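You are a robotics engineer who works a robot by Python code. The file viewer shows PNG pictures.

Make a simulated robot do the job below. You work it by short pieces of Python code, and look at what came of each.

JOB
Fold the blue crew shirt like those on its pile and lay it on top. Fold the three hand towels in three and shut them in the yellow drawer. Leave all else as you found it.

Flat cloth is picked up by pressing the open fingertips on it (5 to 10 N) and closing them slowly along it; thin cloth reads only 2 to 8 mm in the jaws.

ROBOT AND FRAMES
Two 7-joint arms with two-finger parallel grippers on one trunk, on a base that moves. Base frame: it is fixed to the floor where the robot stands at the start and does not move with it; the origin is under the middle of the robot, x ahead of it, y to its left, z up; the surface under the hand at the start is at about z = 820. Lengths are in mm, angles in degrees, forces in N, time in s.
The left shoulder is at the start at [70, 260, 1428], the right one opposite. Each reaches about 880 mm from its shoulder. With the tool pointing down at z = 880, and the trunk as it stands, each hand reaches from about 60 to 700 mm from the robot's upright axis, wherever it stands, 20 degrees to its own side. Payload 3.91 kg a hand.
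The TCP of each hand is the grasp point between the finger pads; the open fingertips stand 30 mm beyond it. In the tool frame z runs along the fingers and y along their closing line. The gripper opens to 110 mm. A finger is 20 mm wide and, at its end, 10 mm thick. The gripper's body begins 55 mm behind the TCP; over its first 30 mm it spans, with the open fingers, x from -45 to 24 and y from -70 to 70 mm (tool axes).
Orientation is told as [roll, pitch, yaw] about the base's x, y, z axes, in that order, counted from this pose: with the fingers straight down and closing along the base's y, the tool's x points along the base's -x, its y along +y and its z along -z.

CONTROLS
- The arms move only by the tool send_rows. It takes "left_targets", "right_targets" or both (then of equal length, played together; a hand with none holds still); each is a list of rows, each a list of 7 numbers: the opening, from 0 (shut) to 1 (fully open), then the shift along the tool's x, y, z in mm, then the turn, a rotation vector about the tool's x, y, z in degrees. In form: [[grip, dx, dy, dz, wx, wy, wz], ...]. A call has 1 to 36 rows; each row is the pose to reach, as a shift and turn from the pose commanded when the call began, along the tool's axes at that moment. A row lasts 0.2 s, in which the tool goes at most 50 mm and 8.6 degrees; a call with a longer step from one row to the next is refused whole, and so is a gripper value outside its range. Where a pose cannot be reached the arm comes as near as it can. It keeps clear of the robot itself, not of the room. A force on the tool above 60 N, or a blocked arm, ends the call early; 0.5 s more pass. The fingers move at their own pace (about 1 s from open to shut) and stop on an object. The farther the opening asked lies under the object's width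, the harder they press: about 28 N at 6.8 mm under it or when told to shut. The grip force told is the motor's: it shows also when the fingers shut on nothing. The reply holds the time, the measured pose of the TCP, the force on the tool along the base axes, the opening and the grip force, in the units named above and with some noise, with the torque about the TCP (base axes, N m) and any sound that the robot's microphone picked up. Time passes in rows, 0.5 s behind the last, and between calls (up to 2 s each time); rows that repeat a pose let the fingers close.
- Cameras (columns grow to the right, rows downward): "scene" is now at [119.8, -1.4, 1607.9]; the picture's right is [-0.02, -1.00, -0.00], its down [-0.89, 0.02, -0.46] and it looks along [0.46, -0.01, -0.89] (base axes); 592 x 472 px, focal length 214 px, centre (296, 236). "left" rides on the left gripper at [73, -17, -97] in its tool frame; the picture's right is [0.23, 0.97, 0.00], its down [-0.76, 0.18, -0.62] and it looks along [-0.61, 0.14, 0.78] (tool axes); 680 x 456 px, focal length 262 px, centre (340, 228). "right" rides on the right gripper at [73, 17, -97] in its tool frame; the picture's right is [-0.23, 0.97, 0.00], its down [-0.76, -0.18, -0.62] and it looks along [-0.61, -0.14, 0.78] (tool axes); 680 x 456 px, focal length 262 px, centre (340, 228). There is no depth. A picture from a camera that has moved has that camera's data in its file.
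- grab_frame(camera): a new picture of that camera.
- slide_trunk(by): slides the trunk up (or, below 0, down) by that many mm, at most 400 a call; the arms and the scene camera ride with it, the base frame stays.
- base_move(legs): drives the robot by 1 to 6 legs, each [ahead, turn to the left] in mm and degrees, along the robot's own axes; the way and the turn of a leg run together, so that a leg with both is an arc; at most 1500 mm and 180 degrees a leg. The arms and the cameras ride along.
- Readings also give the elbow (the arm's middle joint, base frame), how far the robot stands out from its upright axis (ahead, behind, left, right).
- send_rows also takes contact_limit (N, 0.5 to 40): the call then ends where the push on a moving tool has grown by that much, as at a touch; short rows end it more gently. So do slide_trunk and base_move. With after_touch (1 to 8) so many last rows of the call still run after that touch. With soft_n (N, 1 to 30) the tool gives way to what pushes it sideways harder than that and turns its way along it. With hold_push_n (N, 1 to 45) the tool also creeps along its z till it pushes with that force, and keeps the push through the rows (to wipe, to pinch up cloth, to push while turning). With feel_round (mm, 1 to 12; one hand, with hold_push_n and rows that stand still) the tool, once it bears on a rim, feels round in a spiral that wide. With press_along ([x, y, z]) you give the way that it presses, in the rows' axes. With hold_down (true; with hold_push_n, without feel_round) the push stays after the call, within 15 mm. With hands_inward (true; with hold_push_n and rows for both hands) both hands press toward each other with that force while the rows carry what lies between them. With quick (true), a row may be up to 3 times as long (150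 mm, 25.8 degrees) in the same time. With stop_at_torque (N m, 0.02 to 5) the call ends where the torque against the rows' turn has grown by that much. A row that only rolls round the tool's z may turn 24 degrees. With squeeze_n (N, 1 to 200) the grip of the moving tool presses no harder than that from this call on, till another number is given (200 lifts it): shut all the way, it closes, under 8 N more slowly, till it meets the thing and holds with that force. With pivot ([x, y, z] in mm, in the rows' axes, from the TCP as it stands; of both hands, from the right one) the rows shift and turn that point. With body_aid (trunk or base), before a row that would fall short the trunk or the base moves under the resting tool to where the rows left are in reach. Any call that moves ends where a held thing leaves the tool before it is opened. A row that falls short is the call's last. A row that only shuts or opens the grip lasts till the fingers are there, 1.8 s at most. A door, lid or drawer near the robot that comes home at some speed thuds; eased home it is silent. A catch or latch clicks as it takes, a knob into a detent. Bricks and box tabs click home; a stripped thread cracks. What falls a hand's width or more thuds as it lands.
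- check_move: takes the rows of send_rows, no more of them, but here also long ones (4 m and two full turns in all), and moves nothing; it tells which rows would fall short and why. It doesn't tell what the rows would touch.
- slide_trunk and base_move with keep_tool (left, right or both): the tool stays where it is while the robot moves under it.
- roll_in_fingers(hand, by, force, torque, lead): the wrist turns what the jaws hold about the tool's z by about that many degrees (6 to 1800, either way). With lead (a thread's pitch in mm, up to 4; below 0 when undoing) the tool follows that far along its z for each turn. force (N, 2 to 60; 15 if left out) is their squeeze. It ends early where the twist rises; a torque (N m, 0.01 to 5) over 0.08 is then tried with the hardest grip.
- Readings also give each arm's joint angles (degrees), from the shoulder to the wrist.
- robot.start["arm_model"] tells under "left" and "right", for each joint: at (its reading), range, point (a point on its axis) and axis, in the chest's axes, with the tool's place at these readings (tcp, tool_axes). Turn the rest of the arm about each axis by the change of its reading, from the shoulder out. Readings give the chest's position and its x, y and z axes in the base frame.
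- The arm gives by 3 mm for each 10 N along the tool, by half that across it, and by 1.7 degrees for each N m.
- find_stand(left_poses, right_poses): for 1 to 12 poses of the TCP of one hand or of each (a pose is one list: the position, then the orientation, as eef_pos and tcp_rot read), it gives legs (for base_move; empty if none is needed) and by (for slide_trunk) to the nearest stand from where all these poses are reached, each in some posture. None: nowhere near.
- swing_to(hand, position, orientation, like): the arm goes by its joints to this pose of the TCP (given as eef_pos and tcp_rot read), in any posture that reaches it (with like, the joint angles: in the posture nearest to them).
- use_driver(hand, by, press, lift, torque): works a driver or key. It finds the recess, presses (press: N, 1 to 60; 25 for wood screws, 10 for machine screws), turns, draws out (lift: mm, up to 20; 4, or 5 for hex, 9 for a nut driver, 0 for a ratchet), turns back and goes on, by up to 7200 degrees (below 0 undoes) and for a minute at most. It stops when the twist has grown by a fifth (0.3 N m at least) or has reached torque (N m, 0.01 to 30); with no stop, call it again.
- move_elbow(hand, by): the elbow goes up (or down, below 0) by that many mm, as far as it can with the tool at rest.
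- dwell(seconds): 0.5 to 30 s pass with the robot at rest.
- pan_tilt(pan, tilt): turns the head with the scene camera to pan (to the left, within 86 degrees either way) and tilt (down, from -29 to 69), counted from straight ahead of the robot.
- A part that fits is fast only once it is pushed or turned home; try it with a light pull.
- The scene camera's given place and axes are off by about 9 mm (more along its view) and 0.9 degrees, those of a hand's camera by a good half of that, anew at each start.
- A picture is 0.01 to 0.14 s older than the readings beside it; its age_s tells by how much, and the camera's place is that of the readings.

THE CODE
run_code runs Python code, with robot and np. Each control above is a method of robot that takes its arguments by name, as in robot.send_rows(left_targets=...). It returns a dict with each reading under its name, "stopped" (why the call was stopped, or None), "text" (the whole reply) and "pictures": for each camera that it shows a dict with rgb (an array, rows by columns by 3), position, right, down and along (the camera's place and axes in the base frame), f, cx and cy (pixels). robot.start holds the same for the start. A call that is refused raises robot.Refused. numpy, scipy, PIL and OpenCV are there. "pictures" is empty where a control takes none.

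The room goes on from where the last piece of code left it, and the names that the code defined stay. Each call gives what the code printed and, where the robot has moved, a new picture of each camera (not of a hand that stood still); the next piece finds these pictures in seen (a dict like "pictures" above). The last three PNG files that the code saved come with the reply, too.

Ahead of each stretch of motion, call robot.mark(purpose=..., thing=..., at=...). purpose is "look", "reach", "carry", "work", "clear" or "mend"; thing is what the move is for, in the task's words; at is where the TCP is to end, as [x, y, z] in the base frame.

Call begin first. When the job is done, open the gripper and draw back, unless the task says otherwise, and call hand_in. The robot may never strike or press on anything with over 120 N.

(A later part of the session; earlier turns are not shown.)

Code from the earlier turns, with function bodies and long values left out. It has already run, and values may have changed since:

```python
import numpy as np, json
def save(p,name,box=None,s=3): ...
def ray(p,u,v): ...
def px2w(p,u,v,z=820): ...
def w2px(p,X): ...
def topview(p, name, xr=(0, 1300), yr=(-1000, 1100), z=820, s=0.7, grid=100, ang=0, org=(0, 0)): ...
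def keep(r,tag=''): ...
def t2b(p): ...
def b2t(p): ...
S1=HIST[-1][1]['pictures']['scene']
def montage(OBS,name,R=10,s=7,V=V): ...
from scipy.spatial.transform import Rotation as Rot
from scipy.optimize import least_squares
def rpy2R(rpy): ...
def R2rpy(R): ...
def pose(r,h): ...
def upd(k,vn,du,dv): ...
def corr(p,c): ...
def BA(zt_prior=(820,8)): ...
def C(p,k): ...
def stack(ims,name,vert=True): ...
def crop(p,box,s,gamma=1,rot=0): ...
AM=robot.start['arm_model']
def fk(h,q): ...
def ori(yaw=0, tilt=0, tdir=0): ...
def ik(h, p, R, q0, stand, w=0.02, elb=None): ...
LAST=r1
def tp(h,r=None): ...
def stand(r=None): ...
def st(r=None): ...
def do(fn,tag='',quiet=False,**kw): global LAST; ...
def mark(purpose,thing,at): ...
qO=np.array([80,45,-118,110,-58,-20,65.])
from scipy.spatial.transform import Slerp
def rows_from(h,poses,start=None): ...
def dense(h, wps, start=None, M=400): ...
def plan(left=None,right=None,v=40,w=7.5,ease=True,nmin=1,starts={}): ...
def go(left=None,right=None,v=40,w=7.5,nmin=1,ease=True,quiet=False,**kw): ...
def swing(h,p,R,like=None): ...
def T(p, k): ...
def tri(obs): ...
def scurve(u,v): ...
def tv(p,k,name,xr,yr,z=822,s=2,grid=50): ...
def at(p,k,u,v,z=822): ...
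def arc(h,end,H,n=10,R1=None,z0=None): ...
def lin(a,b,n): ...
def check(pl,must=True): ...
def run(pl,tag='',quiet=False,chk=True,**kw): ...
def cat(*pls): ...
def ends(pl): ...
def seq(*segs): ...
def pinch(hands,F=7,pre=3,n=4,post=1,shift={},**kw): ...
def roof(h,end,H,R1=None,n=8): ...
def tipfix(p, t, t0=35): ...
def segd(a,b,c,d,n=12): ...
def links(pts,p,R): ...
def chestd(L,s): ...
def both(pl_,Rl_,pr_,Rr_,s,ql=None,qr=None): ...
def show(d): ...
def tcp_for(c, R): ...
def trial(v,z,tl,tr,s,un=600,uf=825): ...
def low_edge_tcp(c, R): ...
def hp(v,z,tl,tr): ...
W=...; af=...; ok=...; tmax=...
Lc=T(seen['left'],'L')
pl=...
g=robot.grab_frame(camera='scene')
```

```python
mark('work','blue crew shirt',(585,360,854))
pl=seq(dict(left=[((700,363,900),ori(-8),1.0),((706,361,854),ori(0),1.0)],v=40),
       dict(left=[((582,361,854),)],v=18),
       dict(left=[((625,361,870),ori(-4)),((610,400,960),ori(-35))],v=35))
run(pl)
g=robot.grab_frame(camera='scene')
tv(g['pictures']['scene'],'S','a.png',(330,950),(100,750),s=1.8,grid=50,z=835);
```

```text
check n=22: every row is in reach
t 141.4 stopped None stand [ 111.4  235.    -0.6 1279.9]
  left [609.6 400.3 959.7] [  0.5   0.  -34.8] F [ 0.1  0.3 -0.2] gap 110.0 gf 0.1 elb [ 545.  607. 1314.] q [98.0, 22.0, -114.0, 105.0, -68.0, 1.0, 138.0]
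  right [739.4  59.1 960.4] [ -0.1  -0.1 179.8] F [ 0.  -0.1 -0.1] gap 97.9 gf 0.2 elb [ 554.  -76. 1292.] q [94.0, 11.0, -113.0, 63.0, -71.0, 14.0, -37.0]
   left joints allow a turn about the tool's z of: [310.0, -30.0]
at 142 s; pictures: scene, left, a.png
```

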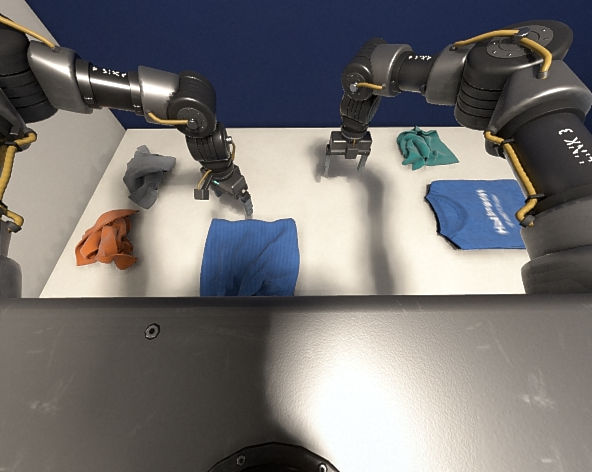

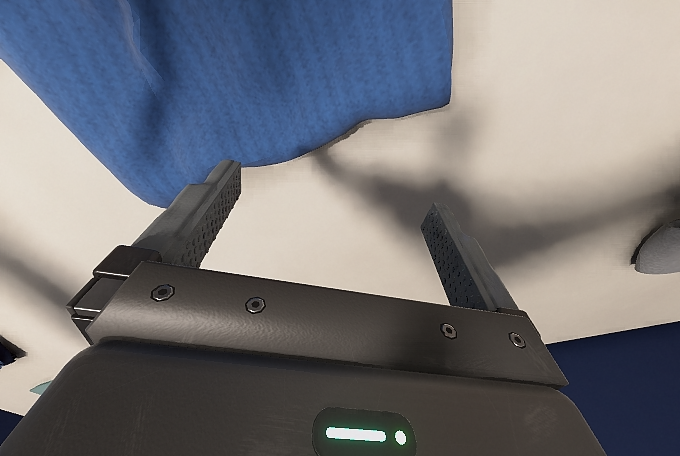

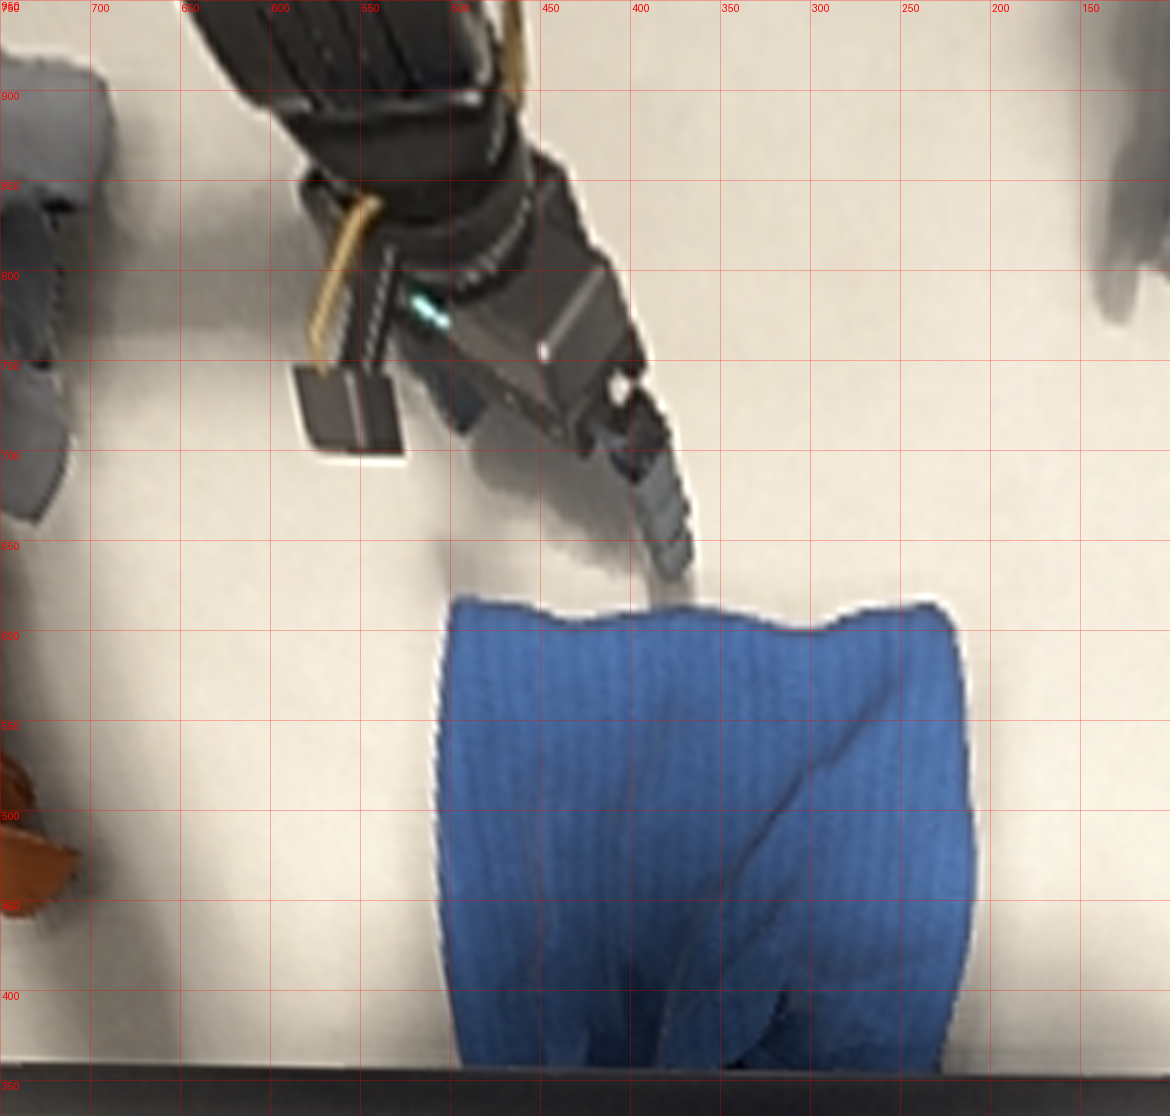

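```python
S1c=T(S1,'S'); print('leg R foot',px2w(S1c,367.3,290,0).round(),'leg L foot',px2w(S1c,167,291,0).round(),'door',px2w(S1c,425,300,0).round(),'stand',px2w(S1c,381,288,0).round())
qH=np.array([20,20,-40,110,-20,-60,0.])
for s in [(-140,235,0,1280),(-140,215,10,1280),(-180,235,5,1330)]:
    print(s)
    show(both((320,455,815),ori(-90,80),(320,275,815),ori(90,80),s,qH,qH))
    show(both((240,455,815),ori(-90,80),(240,275,815),ori(90,80),s,qH,qH))
    show(both((380,455,1050),ori(-90,50),(380,275,1050),ori(90,50),s,qO,qO))
    show(both((400,455,1250),ori(-90,30),(400,275,1250),ori(90,30),s,qO,qO))
print('pile')
qa=np.array([100,0,-100,110,-70,0,40.]);qb=np.array([100,10,-120,70,-60,20,-40.])
for s in [(150,-370,10,1400),(170,-380,5,1350),(150,-400,10,1350)]:
    print(s)
    for v,z,t in [(-600,1220,-30),(-500,1080,-35),(-400,970,-40),(-310,880,-45)]:
        Rl=ori(0,t,90);Rr=ori(180,t,90)
        show(both(tcp_for((542,v,z),Rl),Rl,tcp_for((722,v,z),Rr),Rr,s,qa+[0,0,0,0,0,0,100],qb))
```

```text
leg R foot [ 380. -631.    0.] leg L foot [384. 921.   0.] door [  299. -1054.     0.] stand [ 395. -742.    0.]
(-140, 235, 0, 1280)
   ql=[-10, 20, -40, 101, 41, -8, -78] qr=[3, -10, -64, 73, 64, -5, -84] el=0 er=0 arm=70 cl=52 cr=-37 ebl=[-113, 605, 919] ebr=[-39, 69, 913]
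   ql=[-24, 18, -36, 108, 39, -1, -83] qr=[56, -16, -145, 89, -4, -113, 55] el=0 er=16 arm=75 cl=49 cr=-23 ebl=[-193, 598, 936] ebr=[215, 94, 1060]
   ql=[106, 24, -124, 136, -82, -55, 118] qr=[109, -19, -119, 107, -82, -33, 131] el=0 er=0 arm=16 cl=65 cr=-19 ebl=[278, 624, 1361] ebr=[265, 124, 1378]
   ql=[128, 34, -100, 117, -82, 3, 83] qr=[126, -6, -97, 90, -82, 6, 95] el=0 er=0 arm=70 cl=78 cr=-4 ebl=[197, 679, 1478] ebr=[235, 42, 1496]
(-140, 215, 10, 1280)
   ql=[-2, 20, -48, 97, 36, -10, -75] qr=[0, -10, -58, 76, 68, -3, -87] el=0 er=0 arm=70 cl=51 cr=-34 ebl=[-125, 591, 916] ebr=[-25, 62, 911]
   ql=[-15, 21, -43, 105, 35, -5, -81] qr=[57, -9, -142, 93, 0, -113, 54] el=0 er=35 arm=76 cl=53 cr=-9 ebl=[-207, 584, 925] ebr=[252, 99, 1055]
   ql=[99, 25, -111, 126, -70, -53, 88] qr=[112, -17, -126, 114, -82, -29, 145] el=0 er=0 arm=47 cl=68 cr=-16 ebl=[207, 677, 1324] ebr=[279, 163, 1398]
   ql=[124, 24, -99, 107, -77, 2, 74] qr=[129, 2, -102, 99, -82, 8, 105] el=0 er=0 arm=70 cl=61 cr=11 ebl=[156, 662, 1475] ebr=[266, 41, 1513]
(-180, 235, 5, 1330)
   ql=[4, 18, -53, 81, 43, -5, -66] qr=[10, -10, -67, 54, 67, -7, -66] el=0 er=0 arm=70 cl=45 cr=-40 ebl=[-100, 595, 964] ebr=[-18, 83, 971]
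   ql=[-9, 19, -48, 91, 43, 0, -73] qr=[-2, -10, -63, 65, 68, 2, -76] el=0 er=0 arm=70 cl=48 cr=-36 ebl=[-177, 598, 966] ebr=[-93, 75, 962]
   ql=[91, 29, -111, 118, -61, -58, 77] qr=[99, -11, -121, 101, -82, -41, 125] el=0 er=0 arm=53 cl=74 cr=0 ebl=[198, 687, 1324] ebr=[266, 114, 1370]
   ql=[118, 26, -102, 105, -76, -4, 75] qr=[119, 0, -101, 90, -82, -1, 95] el=0 er=0 arm=70 cl=65 cr=12 ebl=[167, 666, 1492] ebr=[243, 44, 1506]
pile
(150, -370, 10, 1400)
   ql=[83, -21, -68, 80, -77, -6, 170] qr=[124, 13, -137, 97, -82, 24, -14] el=32 er=0 arm=8 cl=-19 cr=42 ebl=[538, -202, 1370] ebr=[594, -623, 1588]
   ql=[66, -6, -75, 97, -73, -20, 170] qr=[103, -5, -137, 77, -82, 21, -8] el=0 er=0 arm=10 cl=3 cr=14 ebl=[523, -108, 1253] ebr=[621, -499, 1460]
   ql=[65, 14, -98, 102, -41, -13, 153] qr=[83, -21, -143, 44, -82, 21, -17] el=0 er=23 arm=15 cl=42 cr=-17 ebl=[495, 17, 1236] ebr=[574, -404, 1336]
   ql=[55, 25, -100, 92, -30, 0, 132] qr=[48, -21, -51, 24, -5, -98, -124] el=0 er=40 arm=40 cl=62 cr=-38 ebl=[434, 81, 1193] ebr=[502, -411, 1185]
(170, -380, 5, 1350)
   ql=[93, -21, -66, 75, -82, 5, 170] qr=[129, 5, -136, 94, -82, 32, -18] el=49 er=0 arm=-44 cl=-18 cr=22 ebl=[572, -246, 1382] ebr=[569, -617, 1573]
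   ql=[61, 0, -62, 107, -82, -19, 170] qr=[109, -12, -137, 78, -82, 28, -10] el=28 er=0 arm=-14 cl=14 cr=-4 ebl=[557, -113, 1181] ebr=[604, -501, 1449]
   ql=[69, 22, -96, 117, -44, -18, 164] qr=[92, -21, -134, 58, -82, 18, -11] el=0 er=38 arm=19 cl=58 cr=-16 ebl=[544, 25, 1217] ebr=[593, -447, 1342]
   ql=[58, 36, -100, 108, -29, -7, 139] qr=[74, -21, -112, 41, -82, -14, -23] el=0 er=95 arm=62 cl=83 cr=-24 ebl=[470, 106, 1173] ebr=[573, -443, 1243]
(150, -400, 10, 1350)
   ql=[92, -21, -65, 77, -82, 3, 170] qr=[129, 7, -139, 93, -82, 33, -18] el=33 er=0 arm=-19 cl=-18 cr=27 ebl=[539, -231, 1375] ebr=[571, -619, 1572]
   ql=[66, -3, -65, 102, -82, -16, 170] qr=[109, -9, -139, 76, -82, 29, -10] el=12 er=0 arm=-5 cl=10 cr=3 ebl=[525, -118, 1207] ebr=[602, -501, 1448]
   ql=[70, 19, -95, 110, -45, -11, 159] qr=[91, -21, -140, 52, -82, 24, -13] el=0 er=32 arm=16 cl=53 cr=-16 ebl=[498, 19, 1222] ebr=[578, -432, 1334]
   ql=[60, 31, -99, 101, -34, 0, 136] qr=[74, -21, -115, 35, -82, -10, -23] el=0 er=91 arm=59 cl=75 cr=-23 ebl=[431, 87, 1177] ebr=[558, -428, 1245]
at 142 s; pictures: none, as the robot has not moved
```

```python
def Rz(a): return Rot.from_euler('z',a,degrees=True).as_matrix()
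def rel(p,R,s,s2=None):
    # pose (p,R) seen from stand s, expressed at stand s2 (default: the present one)
    s2=stand() if s2 is None else s2
    M=Rz(s2[2]-s[2]); return M@(np.array(p,float)-[s[0],s[1],s[3]])+[s2[0],s2[1],s2[3]],M@R
def vcheck(seqs,n=260):
    r=robot.check_move(**{h+'_targets':rows_from(h,[(*rel(p,R,s),0.5) for p,R,s in ps]) for h,ps in seqs.items()})
    print(r['text'][:n]); return 'every row is in reach' in r['text']
def laydown(yl,yr,sB,tilts=(-35,-25,-15,-8)):
    L=[];Rr_=[]
    for (v,z),t in zip([(-600,1140),(-500,1040),(-400,940),(-320,865)],tilts):
        Rl=ori(yl,t,90);Rr=ori(yr,t,90)
        L.append((tcp_for((542,v,z),Rl),Rl,sB)); Rr_.append((tcp_for((722,v,z),Rr),Rr,sB))
    return L,Rr_
sA=(-160,235,0,1330)
for yl in (-90,90):
  for sB in [(150,-370,10,1380),(120,-400,5,1350),(100,-420,10,1330)]:
    L=[((380,455,960),ori(yl if yl<0 else -180,20),sA),((250,455,830),ori(yl,70),sA),((320,455,815),ori(yl,70),sA),((380,455,1050),ori(yl,35),sA),((380,400,1200),ori(yl,10),sA)]
    Rr_=[((380,200,960),ori(120,20),sA),((250,275,830),ori(90,70),sA),((320,275,815),ori(90,70),sA),((380,275,1050),ori(90,35),sA),((380,220,1200),ori(90,10),sA)]
    a,b=laydown(yl+90,180,sB)
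    print(yl,sB); vcheck({'left':L+a}); vcheck({'right':Rr_+b})
```

```text
-90 (150, -370, 10, 1380)
left hand would fall short: row 2, 5, 6, 7, 8, 9 (row 2: joint 3 at its end (1 is at the shoulder); short by 84.0 mm and 24.0 degrees; another posture of the arm reaches the last pose; with body_aid the robot looks for a place from which the rows are in reach)
right hand would fall short: row 2, 3, 4 (row 2: joint 2, 5 at its end (1 is at the shoulder); short by 71.0 mm and 21.0 degrees; another posture of the arm reaches the last pose; with body_aid the robot looks for a place from which the rows are in reach)
-90 (120, -400, 5, 1350)
left hand would fall short: row 2, 5, 6, 7, 8, 9 (row 2: joint 3 at its end (1 is at the shoulder); short by 84.0 mm and 24.0 degrees; another posture of the arm reaches the last pose; with body_aid the robot looks for a place from which the rows are in reach)
right hand would fall short: row 2, 3, 4, 9 (row 2: joint 2, 5 at its end (1 is at the shoulder); short by 71.0 mm and 21.0 degrees; the last pose is in reach with the trunk moved by -50.0 mm; with body_aid the robot looks for a place from which the rows are i
-90 (100, -420, 10, 1330)
left hand would fall short: row 2, 5, 6, 7, 8, 9 (row 2: joint 3 at its end (1 is at the shoulder); short by 84.0 mm and 24.0 degrees; another posture of the arm reaches the last pose; with body_aid the robot looks for a place from which the rows are in reach)
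right hand would fall short: row 2, 3, 4, 9 (row 2: joint 2, 5 at its end (1 is at the shoulder); short by 71.0 mm and 21.0 degrees; another posture of the arm reaches the last pose; with body_aid the robot looks for a place from which the rows are in reach)
90 (150, -370, 10, 1380)
left hand would fall short: row 5, 6, 7, 8, 9 (row 5: joint 6 at its end (1 is at the shoulder); short by 136.0 mm and 26.0 degrees; another posture of the arm reaches the last pose; with body_aid the robot looks for a place from which the rows are in reach)
right hand would fall short: row 2, 3, 4 (row 2: joint 2, 5 at its end (1 is at the shoulder); short by 71.0 mm and 21.0 degrees; another posture of the arm reaches the last pose; with body_aid the robot looks for a place from which the rows are in reach)
90 (120, -400, 5, 1350)
left hand would fall short: row 5, 6, 7, 8, 9 (row 5: joint 6 at its end (1 is at the shoulder); short by 136.0 mm and 26.0 degrees; another posture of the arm reaches the last pose; with body_aid the robot looks for a place from which the rows are in reach)
right hand would fall short: row 2, 3, 4, 9 (row 2: joint 2, 5 at its end (1 is at the shoulder); short by 71.0 mm and 21.0 degrees; the last pose is in reach with the trunk moved by -50.0 mm; with body_aid the robot looks for a place from which the rows are i
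90 (100, -420, 10, 1330)
left hand would fall short: row 5, 6, 7, 8, 9 (row 5: joint 6 at its end (1 is at the shoulder); short by 136.0 mm and 26.0 degrees; another posture of the arm reaches the last pose; with body_aid the robot looks for a place from which the rows are in reach)
right hand would fall short: row 2, 3, 4, 9 (row 2: joint 2, 5 at its end (1 is at the shoulder); short by 71.0 mm and 21.0 degrees; another posture of the arm reaches the last pose; with body_aid the robot looks for a place from which the rows are in reach)
at 142 s; pictures: scene
```

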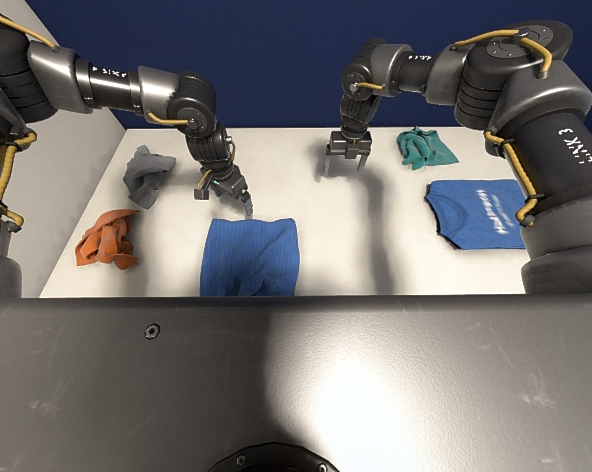

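```python
def hori(yaw,tilt,az): return Rz(az)@ori(yaw,tilt,0)
for sA in [(-250,200,10,1120),(-250,235,5,1050),(-220,235,5,1150)]:
    zc=sA[3]
    L=[((380,455,zc-250),ori(-150,20),sA),((330,455,zc-250),ori(-230,45),sA),((230,480,820),hori(90,78,-12),sA),((320,460,815),hori(90,78,-12),sA),((340,460,900),hori(90,60,-8),sA),((300,400,zc-150),ori(90,20),sA)]
    Rr_=[((380,100,zc-250),ori(150,20),sA),((330,200,zc-250),ori(110,45),sA),((230,245,820),hori(90,78,20),sA),((320,270,815),hori(90,78,20),sA),((340,270,900),hori(90,60,15),sA),((300,210,zc-150),ori(90,20),sA)]
    a,b=laydown(180,180,(150,-370,10,1380))
    print(sA); vcheck({'left':L+a}); vcheck({'right':Rr_+b})
```

```text
(-250, 200, 10, 1120)
left hand would fall short: row 2, 3, 6, 7 (row 2: joint 5, 7 at its end (1 is at the shoulder); short by 15.0 mm and 74.0 degrees; another posture of the arm reaches the last pose; with body_aid the robot looks for a place from which the rows are in reach)
right hand would fall short: row 3, 4 (row 3: joint 2, 3, 5 at its end (1 is at the shoulder); short by 60.0 mm and 21.0 degrees; another posture of the arm reaches the last pose; with body_aid the robot looks for a place from which the rows are in reach)
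(-250, 235, 5, 1050)
left hand would fall short: row 2, 3, 5, 6, 7 (row 2: joint 5, 7 at its end (1 is at the shoulder); short by 16.0 mm and 83.0 degrees; another posture of the arm reaches the last pose; with body_aid the robot looks for a place from which the rows are in reach)
right hand would fall short: row 3, 4 (row 3: joint 2, 5 at its end (1 is at the shoulder); short by 52.0 mm and 19.0 degrees; another posture of the arm reaches the last pose; with body_aid the robot looks for a place from which the rows are in reach)
(-220, 235, 5, 1150)
left hand would fall short: row 2, 3, 6, 7 (row 2: joint 5, 7 at its end (1 is at the shoulder); short by 17.0 mm and 90.0 degrees; another posture of the arm reaches the last pose; with body_aid the robot looks for a place from which the rows are in reach)
right hand would fall short: row 3, 4, 5 (row 3: joint 2, 3, 5 at its end (1 is at the shoulder); short by 80.0 mm and 24.0 degrees; another posture of the arm reaches the last pose; with body_aid the robot looks for a place from which the rows are in reach)
at 142 s; pictures: scene
```

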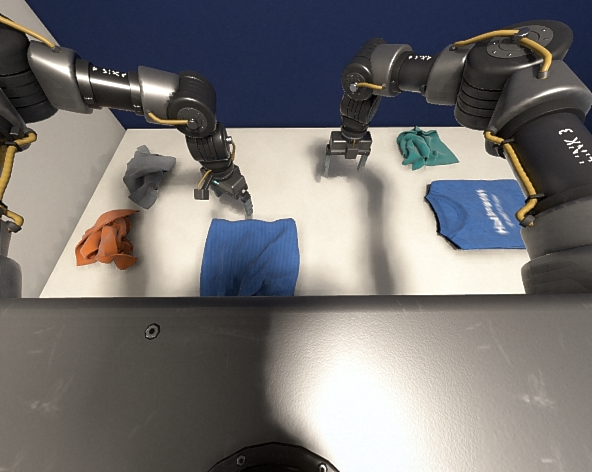

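```python
def rows_from(h,poses,start=None):
    p0,R0=start if start is not None else tp(h)
    out=[]; prev=np.zeros(3)
    for p,R,g in poses:
        rv=np.degrees(Rot.from_matrix(R0.T@R).as_rotvec()); n=np.linalg.norm(rv)
        if n>1e-6:
            c=[rv,rv*(n-360)/n,rv*(n+360)/n]; rv=min(c,key=lambda x:np.linalg.norm(x-prev))
        prev=rv
        out.append([float(np.clip(g,0,1))]+[float(x) for x in R0.T@(np.asarray(p,float)-p0)]+[float(x) for x in rv])
    return out
for sA in [(-250,200,12,1120),(-220,250,8,1200),(-200,330,0,1200)]:
  print(sA)
  for tilt,az in [(78,25),(60,25),(40,25),(20,25)]:
    z={78:815,60:900,40:980,20:1040}[tilt]
    show(both((320,455,z),hori(90,tilt,-az),(320,275,z),hori(90,tilt,az),sA,np.array([70,20,-110,100,-10,-60,-110.]),np.array([70,20,-110,100,-10,-60,60.])))
```

```text
(-250, 200, 12, 1120)
   ql=[91, 29, -145, 103, 34, -32, -170] qr=[94, -2, -145, 109, -24, -90, 78] el=39 er=0 arm=116 cl=78 cr=21 ebl=[60, 707, 1103] ebr=[236, 69, 1120]
   ql=[93, 42, -115, 114, -10, -32, -168] qr=[38, 13, -44, 119, -31, -86, -20] el=0 er=0 arm=107 cl=96 cr=36 ebl=[11, 757, 1125] ebr=[128, -51, 840]
   ql=[113, 33, -112, 109, -44, -10, -141] qr=[117, 10, -111, 112, -64, -21, 88] el=0 er=0 arm=90 cl=80 cr=35 ebl=[31, 711, 1240] ebr=[214, -5, 1281]
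   ql=[123, 21, -114, 92, -60, 19, -142] qr=[121, 8, -104, 93, -73, 11, 73] el=0 er=0 arm=68 cl=55 cr=29 ebl=[46, 640, 1308] ebr=[199, 3, 1308]
(-220, 250, 8, 1200)
   ql=[82, 26, -145, 102, 35, -40, -170] qr=[78, -8, -145, 98, -70, -97, 122] el=59 er=0 arm=116 cl=72 cr=7 ebl=[129, 715, 1128] ebr=[232, 120, 1100]
   ql=[97, 30, -145, 118, 21, -46, -170] qr=[80, 21, -111, 119, -31, -76, 44] el=4 er=0 arm=107 cl=79 cr=59 ebl=[123, 736, 1214] ebr=[253, -56, 1124]
   ql=[106, 32, -117, 119, -41, -27, -135] qr=[110, 9, -117, 119, -60, -34, 90] el=0 er=0 arm=90 cl=80 cr=36 ebl=[110, 740, 1279] ebr=[247, 19, 1316]
   ql=[117, 23, -115, 107, -57, 5, -128] qr=[116, 10, -110, 107, -65, 1, 80] el=0 er=0 arm=68 cl=61 cr=35 ebl=[116, 686, 1354] ebr=[230, 12, 1359]
(-200, 330, 0, 1200)
   ql=[76, 4, -145, 106, -82, -112, -51] qr=[76, -6, -145, 101, -82, -105, 130] el=14 er=6 arm=95 cl=29 cr=9 ebl=[230, 598, 1081] ebr=[227, 126, 1086]
   ql=[95, 27, -145, 126, 25, -63, -170] qr=[93, 17, -139, 123, 14, -71, 22] el=7 er=0 arm=107 cl=75 cr=55 ebl=[215, 749, 1203] ebr=[238, -20, 1196]
   ql=[111, 26, -121, 129, -48, -36, -111] qr=[110, 13, -118, 124, -53, -35, 80] el=0 er=0 arm=90 cl=68 cr=44 ebl=[204, 732, 1311] ebr=[226, 10, 1316]
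   ql=[121, 22, -115, 118, -58, 0, -111] qr=[118, 12, -111, 112, -61, 1, 74] el=0 er=0 arm=68 cl=58 cr=39 ebl=[187, 708, 1372] ebr=[206, 17, 1367]
at 142 s; pictures: none, as the robot has not moved
```

```python
def track(h,ps,q0,sub=6,show_=True):
    rg=np.array(AM[h]['range']); mid=rg.mean(1); half=(rg[:,1]-rg[:,0])/2
    s0=(0,0,0,0); P_=[rel(p,R,s,s0) for p,R,s in ps]; q=np.array(q0,float); worst=0; out=[]
    for i,(p,R) in enumerate(P_):
        pp,Rp=P_[max(i-1,0)]
        for f in (np.arange(1,sub+1)/sub if i else [1,1]):
            pt=pp+(p-pp)*f; Rt=Slerp([0,1],Rot.from_matrix([Rp,R]))(f).as_matrix(); qp=q.copy()
            def fn(x):
                a,b,_=fk(h,x); return np.r_[a-pt,np.degrees(Rot.from_matrix(b@Rt.T).as_rotvec())*3,0.05*(x-qp),1.0*((x-mid)/half)**5]
            sol=least_squares(fn,np.clip(q,rg[:,0]+1.1,rg[:,1]-1.1),bounds=(rg[:,0]+1,rg[:,1]-1),max_nfev=25); q=sol.x; e=np.linalg.norm(sol.fun[:6]); worst=max(worst,e)
        s=ps[i][2]; el=Rz(s[2])@fk(h,q)[2][3]+[s[0],s[1],s[3]]
        out.append(q.copy())
        if show_: print('   ',h[0],i,q.round().astype(int).tolist(),'err',round(worst),'elb',el.round().astype(int).tolist()); worst=0
    return out
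sA=(-170,250,6,1280); sA2=(-170,250,6,1428); sB=(130,-380,12,1428)
L=[((230,470,820),hori(-90,78,-5),sA),((320,460,815),hori(-90,78,-5),sA),((380,440,1050),hori(-90,70,-10),sA2),((400,400,1200),hori(-90,55,-20),sA2),((330,300,1200),ori(-45,40,-50),sA2)]
Rr_=[((230,265,820),hori(90,78,10),sA),((320,270,815),hori(90,78,10),sA),((380,250,1050),hori(90,70,10),sA2),((400,210,1200),hori(90,55,20),sA2),((460,170,1200),ori(135,25,0),sA2)]
a,b=laydown(0,180,sB,(-35,-25,-15,-5))
track('left',L+a,[-10,20,-40,101,41,-8,-78]); track('right',Rr_+b,[3,-5,-64,73,64,-5,-84]);
```

```text
l 0 [-13, 24, -45, 107, 36, -9, -79] err 0 elb [-201, 644, 930]
    l 1 [-1, 19, -44, 97, 30, -12, -75] err 0 elb [-125, 620, 915]
    l 2 [10, 20, -42, 108, 18, -39, -71] err 0 elb [-52, 638, 1076]
    l 3 [47, 20, -36, 116, -81, -61, 19] err 0 elb [140, 657, 1199]
    l 4 [76, 21, -73, 117, -71, -29, 122] err 0 elb [214, 660, 1346]
    l 5 [74, -21, -79, 77, -67, -13, 167] err 0 elb [502, -204, 1340]
    l 6 [68, -12, -86, 83, -69, -17, 164] err 0 elb [498, -145, 1295]
    l 7 [63, -4, -94, 81, -68, -21, 157] err 0 elb [483, -98, 1258]
    l 8 [60, -1, -101, 74, -67, -24, 150] err 0 elb [468, -83, 1233]
    r 0 [-5, 4, -67, 94, 63, -9, -90] err 0 elb [-93, -3, 901]
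    r 1 [4, 2, -61, 85, 55, -13, -83] err 0 elb [-34, 14, 903]
    r 2 [11, 4, -54, 102, 54, -39, -95] err 0 elb [19, 7, 1060]
    r 3 [45, 19, -71, 122, 72, -91, -98] err 1 elb [202, -71, 1176]
    r 4 [39, -2, -19, 102, 1, -114, -112] err 9 elb [183, 48, 1152]
    r 5 [29, 25, -25, 110, 0, -114, -159] err 102 elb [470, -722, 1135]
    r 6 [31, 9, -28, 90, 0, -114, -150] err 96 elb [475, -621, 1120]
    r 7 [35, -4, -27, 66, -1, -108, -144] err 44 elb [476, -532, 1134]
    r 8 [38, -12, -22, 42, -5, -85, -139] err 0 elb [479, -480, 1158]
at 142 s; pictures: none, as the robot has not moved
```

```python
for azr in (0,-15):
    Rr_=[((230,270,820),hori(90,75,0),sA),((320,270,815),hori(90,75,0),sA),((370,265,920),hori(90,45,azr),sA),((420,250,1050),hori(90,25,azr),sA2),((420,210,1200),hori(90,20,0),sA2),((460,170,1200),ori(135,25,-30),sA2)]
    track('right',Rr_+b,[3,-5,-64,73,64,-5,-84]); print()
L=[((230,460,820),hori(-90,75,0),sA),((320,460,815),hori(-90,75,0),sA),((370,455,920),hori(-90,45,0),sA),((420,440,1050),hori(-90,25,0),sA2),((420,400,1200),hori(-90,20,0),sA2),((330,300,1200),ori(-45,30,-60),sA2)]
track('left',L+a,[-10,20,-40,101,41,-8,-78]);
```

```text
r 0 [-7, -5, -63, 90, 69, -8, -94] err 0 elb [-111, 52, 906]
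    r 1 [2, -6, -55, 82, 61, -12, -89] err 0 elb [-52, 67, 907]
    r 2 [14, -22, -36, 100, 83, -52, -142] err 5 elb [18, 168, 953]
    r 3 [28, -22, -23, 81, 83, -69, -143] err 25 elb [98, 170, 1136]
    r 4 [29, -22, -17, 104, 83, -71, -156] err 107 elb [102, 168, 1137]
    r 5 [43, 3, -29, 98, 0, -114, -105] err 109 elb [201, 24, 1167]
    r 6 [29, 25, -25, 110, 0, -114, -159] err 102 elb [470, -722, 1135]
    r 7 [31, 9, -28, 90, 0, -114, -150] err 96 elb [475, -621, 1120]
    r 8 [35, -4, -27, 66, -1, -108, -144] err 44 elb [476, -532, 1134]
    r 9 [38, -12, -22, 42, -5, -85, -139] err 0 elb [479, -480, 1158]

    r 0 [-7, -5, -63, 90, 69, -8, -94] err 0 elb [-111, 52, 906]
    r 1 [2, -6, -55, 82, 61, -12, -89] err 0 elb [-52, 67, 907]
    r 2 [14, -22, -39, 95, 83, -44, -126] err 24 elb [16, 169, 953]
    r 3 [29, -22, -26, 77, 83, -66, -127] err 35 elb [101, 172, 1139]
    r 4 [29, -22, -17, 104, 83, -71, -156] err 107 elb [102, 168, 1137]
    r 5 [43, 3, -29, 98, 0, -114, -105] err 109 elb [201, 24, 1167]
    r 6 [29, 25, -25, 110, 0, -114, -159] err 102 elb [470, -722, 1135]
    r 7 [31, 9, -28, 90, 0, -114, -150] err 96 elb [475, -621, 1120]
    r 8 [35, -4, -27, 66, -1, -108, -144] err 44 elb [476, -532, 1134]
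    r 9 [38, -12, -22, 42, -5, -85, -139] err 0 elb [479, -480, 1158]

    l 0 [-14, 19, -45, 109, 40, -14, -84] err 0 elb [-204, 612, 921]
    l 1 [-2, 16, -42, 98, 34, -17, -79] err 0 elb [-127, 598, 909]
    l 2 [16, 11, -36, 113, 31, -79, -88] err 0 elb [-7, 583, 926]
    l 3 [27, -1, -26, 93, 25, -95, -95] err 0 elb [69, 515, 1103]
    l 4 [38, -9, -19, 100, 0, -114, -75] err 19 elb [130, 477, 1153]
    l 5 [23, -22, -18, 116, 15, -114, -38] err 35 elb [48, 383, 1119]
    l 6 [35, -22, -77, 104, 83, -114, 5] err 88 elb [376, -235, 1155]
    l 7 [26, -22, -64, 89, 76, -114, -13] err 75 elb [336, -241, 1128]
    l 8 [18, -18, -50, 82, 63, -106, -20] err 13 elb [298, -222, 1099]
    l 9 [15, -13, -45, 77, 54, -96, -19] err 0 elb [277, -194, 1082]
at 142 s; pictures: none, as the robot has not moved
```

```python
def ikm(h,p,R,q0,s,wq=0.01,wl=3.0):
    rg=np.array(AM[h]['range']); mid=rg.mean(1); half=(rg[:,1]-rg[:,0])/2
    pt,Rt=rel(p,R,s,(0,0,0,0))
    def fn(x):
        a,b,_=fk(h,x); return np.r_[a-pt,np.degrees(Rot.from_matrix(b@Rt.T).as_rotvec())*3,wq*(x-q0),wl*((x-mid)/half)**3]
    sol=least_squares(fn,np.clip(q0,rg[:,0]+1.1,rg[:,1]-1.1),bounds=(rg[:,0]+1,rg[:,1]-1),max_nfev=60)
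    return sol.x,np.linalg.norm(sol.fun[:6]),Rz(s[2])@fk(h,sol.x)[2][3]+[s[0],s[1],s[3]]
for sA in [(-220,250,8,1200),(-250,220,12,1250),(-250,220,12,1130)]:
  print(sA)
  for h,v,az,yaw,q0 in [('left',460,-15,-90,[50,40,-80,110,0,-50,-10]),('right',270,25,90,[50,30,-80,110,0,-60,0])]:
    for u in (230,320):
        q,e,el=ikm(h,(u,v-(u-320)*np.tan(np.radians(-az))*-1*-1,818),hori(yaw,70,az),np.array(q0,float),sA); print('  ',h,u,q.round().astype(int).tolist(),round(e),el.round())
```

```text
(-220, 250, 8, 1200)
   left 230 [13, 42, -65, 120, 31, -35, -62] 0 [-140.  758.  910.]
   left 320 [26, 35, -67, 107, 23, -37, -51] 0 [-60. 730. 913.]
   right 230 [0, 19, -57, 121, 45, -37, -93] 0 [-87. -92. 833.]
   right 320 [20, 19, -67, 106, 42, -43, -75] 0 [ 33. -72. 859.]
(-250, 220, 12, 1250)
   left 230 [20, 39, -67, 104, 23, -25, -52] 0 [-167.  724.  960.]
   left 320 [30, 30, -69, 90, 16, -24, -45] 0 [-91. 687. 960.]
   right 230 [3, 19, -60, 108, 45, -31, -84] 0 [ -72. -105.  884.]
   right 320 [22, 18, -70, 93, 42, -37, -65] 0 [ 38. -74. 913.]
(-250, 220, 12, 1130)
   left 230 [27, 45, -65, 123, 15, -43, -46] 0 [-147.  762.  882.]
   left 320 [39, 36, -66, 108, 6, -41, -37] 0 [-71. 727. 885.]
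   right 230 [1, 9, -48, 128, 49, -48, -111] 0 [-96. -48. 753.]
   right 320 [25, 17, -63, 112, 47, -54, -82] 0 [ 55. -66. 801.]
at 142 s; pictures: none, as the robot has not moved
```

```python
mark('reach','blue crew shirt',(200,480,960))
do('base_move',legs=[[-362,14]])
g=robot.grab_frame(camera='scene')
stack([crop(g['pictures']['scene'],(200,140,400,280),6,0.8)],'a.png')
```

```text
t 144.3 stopped None stand [-237.5  197.2   12.9 1280. ]
  left [207.6 476.8 960.1] [  0.2   0.2 -20.8] F [-0.1  0.6 -0.1] gap 110.0 gf 0.0 elb [  96.  661. 1314.] q [97.0, 22.0, -114.0, 104.0, -68.0, 2.0, 137.0]
  right [414.9 177.5 960.9] [  -0.1   -0.1 -166.3] F [-0.   0.1 -0.3] gap 97.9 gf 0.1 elb [ 268.    3. 1292.] q [94.0, 11.0, -114.0, 63.0, -71.0, 14.0, -37.0]
at 144 s; pictures: scene, right, left, a.png
```

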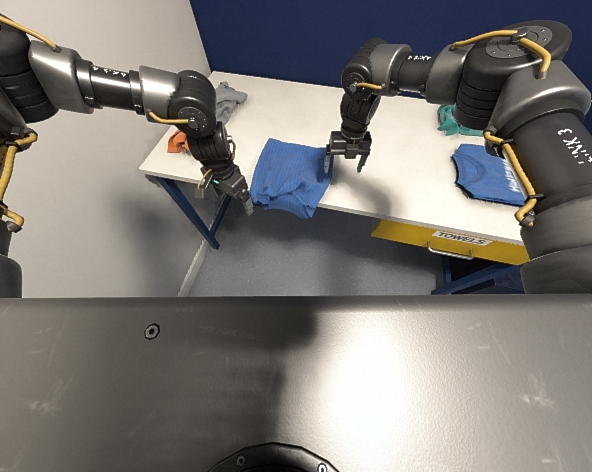

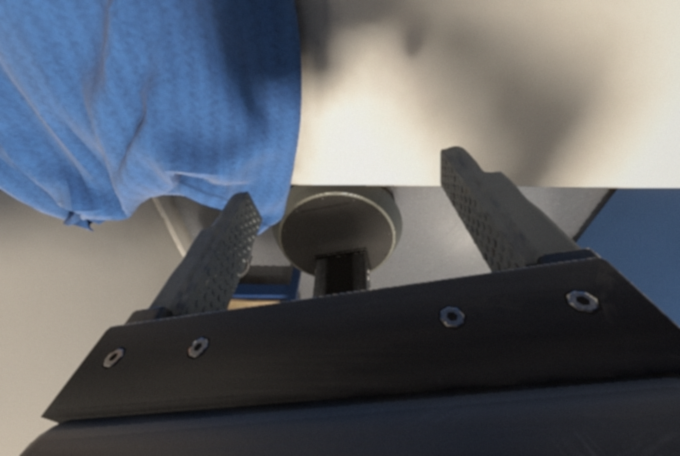

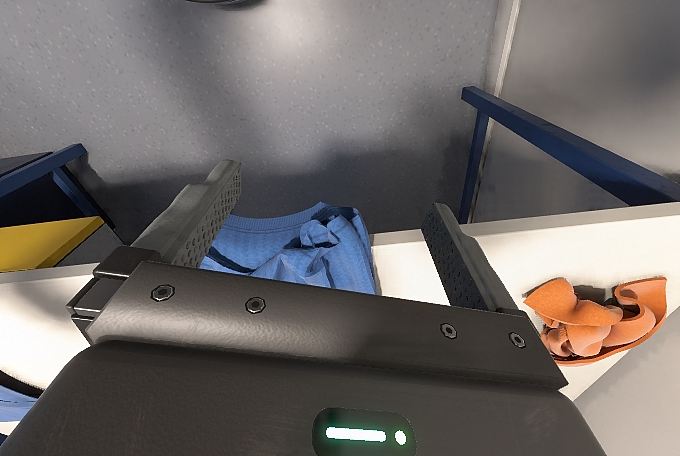

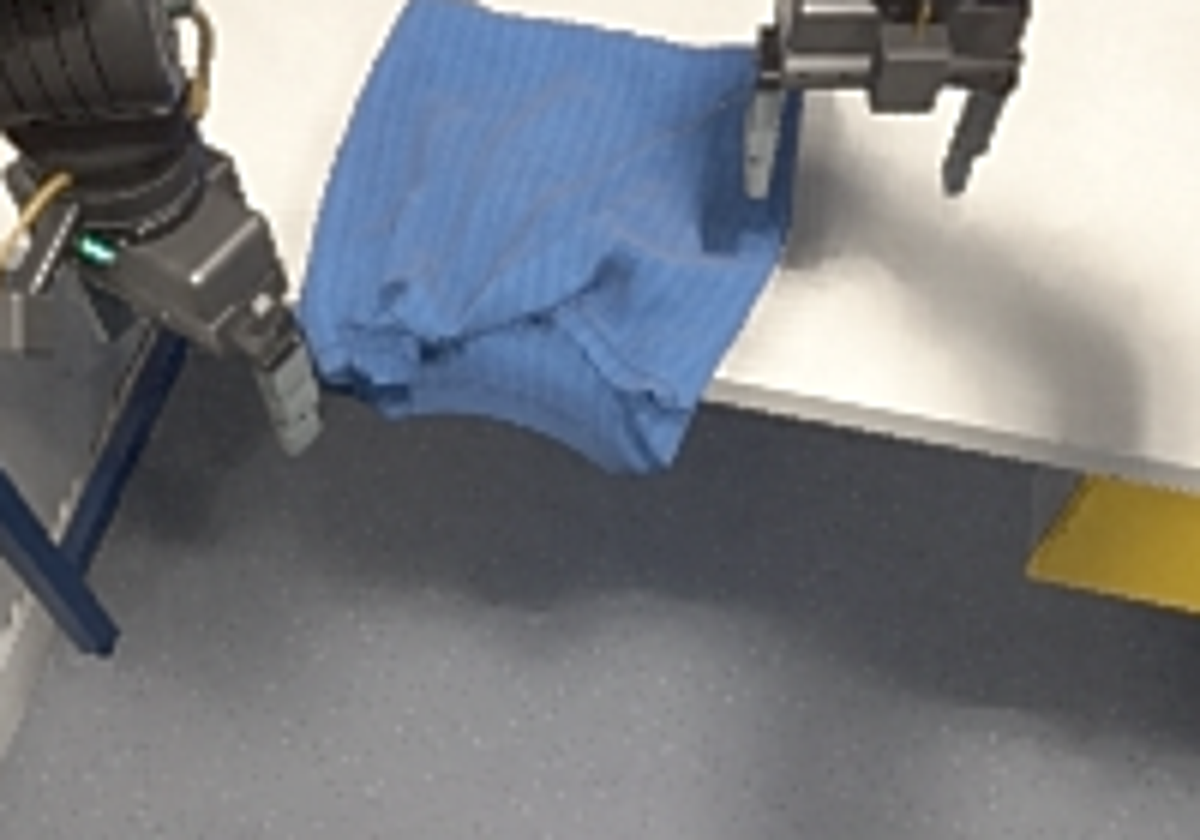

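```python
def qnow(h): return np.array(LAST[h+'_joint angles'],float)
def fkT(h,q,s=None):
    s=stand() if s is None else s; p,R,pts=fk(h,q); M=Rz(s[2]); return M@p+[s[0],s[1],s[3]],M@R
def jpath(h,q1,q0=None,n=10,pos=None,s=None):
    q0=qnow(h) if q0 is None else q0; out=[]
    for i,f in enumerate(np.linspace(0,1,n+1)[1:]):
        p,R=fkT(h,q0+(q1-q0)*f,s); out.append([p,R])
    return out
def desc(R):
    z=R[:,2]; x=R[:,0]
    return 'tilt %.0f az %.0f xdir az %.0f el %.0f'%(np.degrees(np.arccos(-z[2])),np.degrees(np.arctan2(z[1],z[0])),np.degrees(np.arctan2(x[1],x[0])),np.degrees(np.arcsin(x[2])))
s=stand()
PL,RLh=(205,485,815),hori(-90,80,-10); PR,RRh=(205,240,815),hori(90,80,18)
ql,e,el=ikm('left',PL,RLh,np.array([20,39,-67,104,23,-25,-52.]),s); print(ql.round(),e,el.round())
qr,e,el=ikm('right',PR,RRh,np.array([3,19,-60,108,45,-31,-84.]),s); print(qr.round(),e,el.round())
JL=jpath('left',ql); JR=jpath('right',qr)
for a,b in zip(JL,JR): print(a[0].round(),desc(a[1]),'|',b[0].round(),desc(b[1]))
```

```text
[  6.  34. -59.  97.  31.  -6. -60.] 0.00248071865480756 [-221.  664.  956.]
[ -6.   5. -55.  94.  50.  -6. -88.] 0.020914204963161716 [-131.  -55.  901.]
[200. 403. 925.] tilt 15 az -93 xdir az 142 el -9 | [360. 256. 893.] tilt 15 az 111 xdir az 23 el 1
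[194. 341. 908.] tilt 30 az -90 xdir az 130 el -24 | [296. 332. 854.] tilt 31 az 111 xdir az 28 el 4
[195. 294. 904.] tilt 43 az -85 xdir az 120 el -41 | [238. 397. 843.] tilt 47 az 108 xdir az 27 el 9
[203. 265. 907.] tilt 56 az -79 xdir az 105 el -56 | [195. 446. 854.] tilt 62 az 103 xdir az 21 el 14
[217. 256. 909.] tilt 66 az -71 xdir az 80 el -63 | [174. 474. 874.] tilt 75 az 95 xdir az 9 el 15
[233. 269. 906.] tilt 74 az -61 xdir az 57 el -58 | [174. 477. 893.] tilt 86 az 84 xdir az -5 el 13
[245. 302. 894.] tilt 79 az -50 xdir az 52 el -47 | [190. 454. 899.] tilt 91 az 69 xdir az -21 el 8
[247. 351. 873.] tilt 82 az -37 xdir az 59 el -33 | [209. 405. 887.] tilt 92 az 53 xdir az -37 el 3
[235. 414. 846.] tilt 82 az -24 xdir az 69 el -18 | [218. 332. 857.] tilt 88 az 35 xdir az -55 el -0
[205. 485. 815.] tilt 80 az -10 xdir az 80 el -0 | [205. 240. 815.] tilt 80 az 18 xdir az -72 el -0
at 144 s; pictures: none, as the robot has not moved
```

```python
s=stand(); sU=(s[0],s[1],s[2],1428); sB=(130,-380,12,1428)
Lgo=[((215,470,930),hori(-90,5,10),s),((220,465,890),hori(-90,35,-35),s),((220,470,850),hori(-90,65,-30),s),(PL,RLh,s)]
Rgo=[((330,200,945),hori(90,20,80),s),((260,235,900),hori(90,45,60),s),((225,250,850),hori(90,70,40),s),(PR,RRh,s)]
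Lg=[((320,462,815),RLh,s)]; Rg=[((320,272,815),RRh,s)]
Lup=[((370,460,930),hori(-90,72,-25),s),((380,450,1080),hori(-90,55,-38),s),((330,410,1100),hori(-90,35,-35),s),((250,340,1080),ori(-60,30,-60),s)]
Rup=[((370,270,930),hori(90,72,35),s),((380,260,1080),hori(90,55,48),s),((350,220,1100),hori(90,30,50),s),((380,200,1080),ori(140,5,0),s)]
a,b=laydown(0,180,sB,(-35,-25,-15,-5))
vcheck({'left':Lgo+Lg+Lup+a},400); vcheck({'right':Rgo+Rg+Rup+b},400)
track('left',Lgo+Lg+Lup+a,qnow('left')); track('right',Rgo+Rg+Rup+b,qnow('right'));
```

```text
every row is in reach
every row is in reach
    l 0 [97, 20, -121, 105, -60, -6, 80] err 0 elb [103, 650, 1310]
    l 1 [82, 40, -119, 113, -24, -28, 7] err 0 elb [18, 750, 1223]
    l 2 [53, 47, -112, 105, 27, -19, -31] err 0 elb [-73, 763, 1101]
    l 3 [31, 38, -103, 94, 59, -16, -45] err 0 elb [-121, 704, 1004]
    l 4 [38, 27, -97, 77, 45, -17, -35] err 0 elb [-54, 657, 1001]
    l 5 [58, 37, -95, 91, 14, -18, -22] err 0 elb [-10, 724, 1106]
    l 6 [85, 38, -92, 97, -30, -9, 1] err 0 elb [34, 740, 1254]
    l 7 [98, 28, -94, 102, -56, -9, 25] err 0 elb [74, 692, 1326]
    l 8 [94, 24, -89, 111, -62, -3, 104] err 0 elb [92, 671, 1303]
    l 9 [78, -21, -84, 78, -62, -9, 170] err 0 elb [506, -200, 1358]
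    l 10 [70, -12, -88, 83, -68, -16, 165] err 0 elb [501, -145, 1302]
    l 11 [64, -4, -95, 81, -67, -20, 157] err 0 elb [484, -99, 1260]
    l 12 [60, -1, -101, 74, -67, -24, 150] err 0 elb [469, -83, 1234]
    r 0 [86, 28, -101, 97, -58, -5, -1] err 0 elb [260, -111, 1248]
    r 1 [63, 36, -97, 115, -24, -41, -3] err 0 elb [213, -171, 1132]
    r 2 [30, 27, -98, 107, 54, -37, -62] err 0 elb [88, -145, 974]
    r 3 [10, 12, -84, 89, 74, -19, -76] err 0 elb [-32, -69, 910]
    r 4 [19, 7, -73, 75, 57, -21, -66] err 0 elb [22, -30, 925]
    r 5 [32, 24, -67, 100, 23, -41, -54] err 0 elb [113, -120, 984]
    r 6 [61, 28, -53, 109, -62, -44, 11] err 0 elb [227, -124, 1130]
    r 7 [90, 28, -78, 107, -78, -16, 39] err 0 elb [261, -111, 1289]
    r 8 [107, 12, -110, 80, -76, 14, 30] err 0 elb [253, -11, 1381]
    r 9 [110, 8, -143, 89, -77, 18, -10] err 0 elb [615, -581, 1534]
    r 10 [97, 3, -137, 76, -72, 15, -8] err 0 elb [622, -537, 1452]
    r 11 [82, -6, -132, 51, -66, 14, -15] err 0 elb [598, -482, 1354]
    r 12 [67, -19, -146, 19, -52, 31, -19] err 1 elb [530, -418, 1266]
at 144 s; pictures: scene
```

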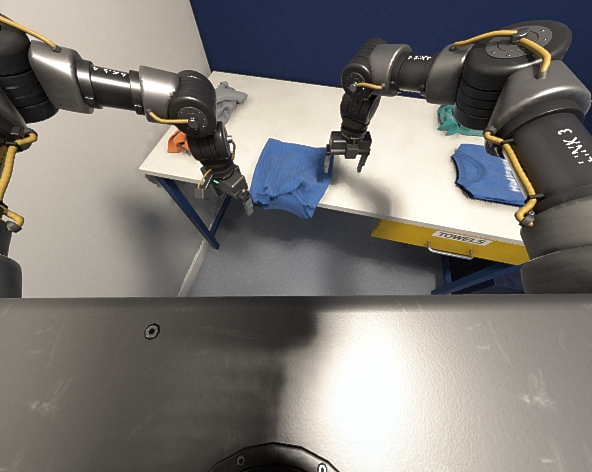

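```python
mark('reach','blue crew shirt',PL)
go(left=[(p,R,1.0) for p,R,_ in Lgo],right=[(p,R,1.0) for p,R,_ in Rgo],v=42,w=8)
stack([crop(seen['left'],(0,0,680,456),1.1,0.7,rot=-90),crop(seen['right'],(0,0,680,456),1.1,0.7,rot=90)],'a.png',False)
```

```text
check n=23: every row is in reach
t 149.4 stopped None stand [-236.2  197.3   12.9 1279.9]
  left [205.7 485.6 814.6] [  79.9   -0.1 -100.3] F [ 3.8 -2.8 -1.2] gap 110.0 gf 0.0 elb [-103.  705. 1013.] q [36.0, 37.0, -111.0, 93.0, 64.0, -19.0, -42.0]
  right [205.9 239.4 814.7] [-80.    0.1 107.9] F [ 1.1  0.9 -1.5] gap 109.9 gf 0.0 elb [-23. -68. 911.] q [11.0, 12.0, -86.0, 89.0, 76.0, -20.0, -76.0]
   left joints allow a turn about the tool's z of: [140.0, -230.0] | right joints allow a turn about the tool's z of: [270.0, -100.0]
at 149 s; pictures: scene, right, left, a.png
```

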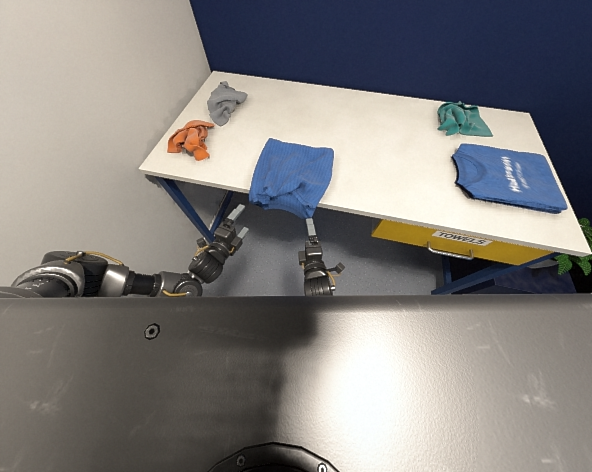

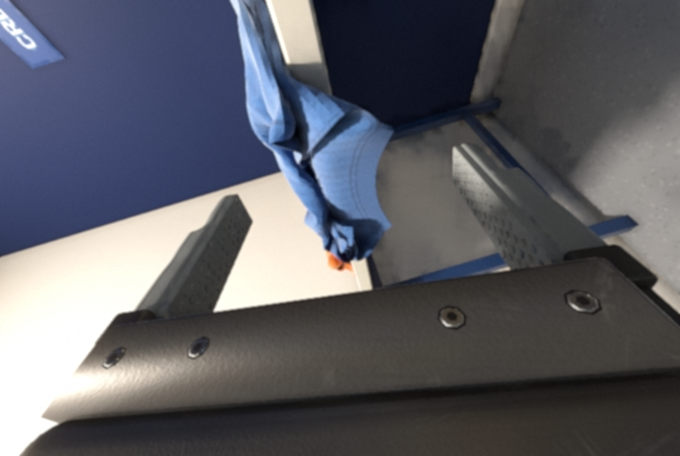

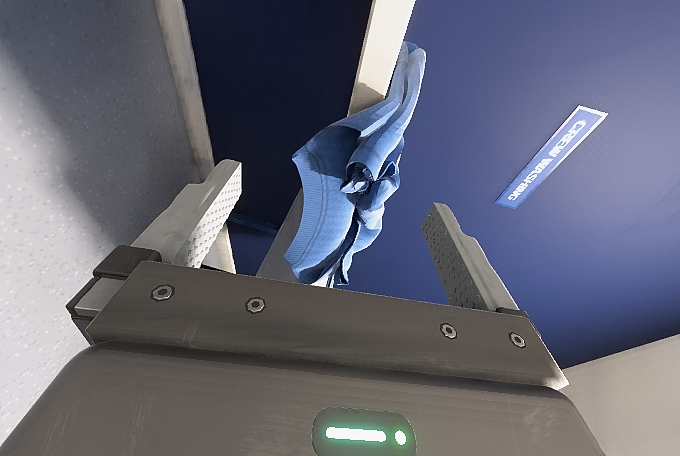

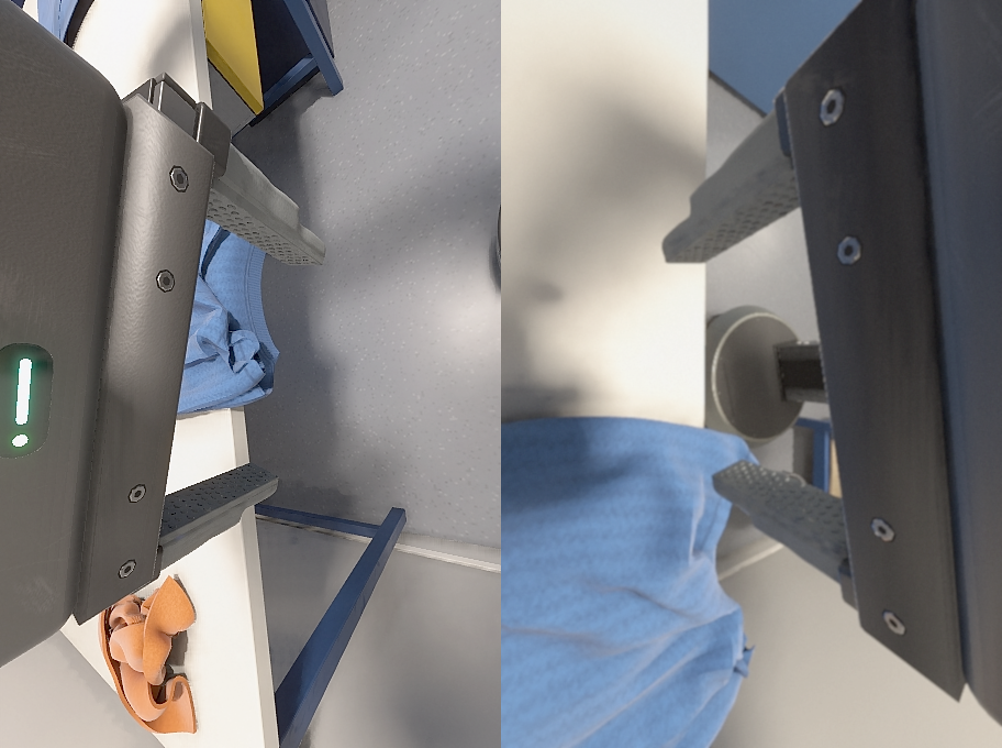

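```python
Lc,Rc_,Sc=T(seen['left'],'L'),T(seen['right'],'R'),T(seen['scene'],'S')
def trip(n,obs):
    X=tri(obs); print(n,X.round(1),[(w2px(p,X)[0]-uv).round(1).tolist() for p,uv in obs]); return X
trip('neckL',[(Lc,(291,158)),(Rc_,(390,227))]); trip('neckR',[(Lc,(284,256)),(Rc_,(393,129))])
stack([crop(seen['left'],(260,30,460,300),3.4,0.7,rot=90),crop(seen['right'],(220,0,420,280),3.4,0.7,rot=-90)],'a.png')
```

```text
neckL [320.  436.6 753.9] [[0.5, 0.0], [0.4, -0.0]]
neckR [314.7 284.2 753.9] [[-0.9, -0.0], [-1.4, 0.2]]
at 149 s; pictures: a.png
```

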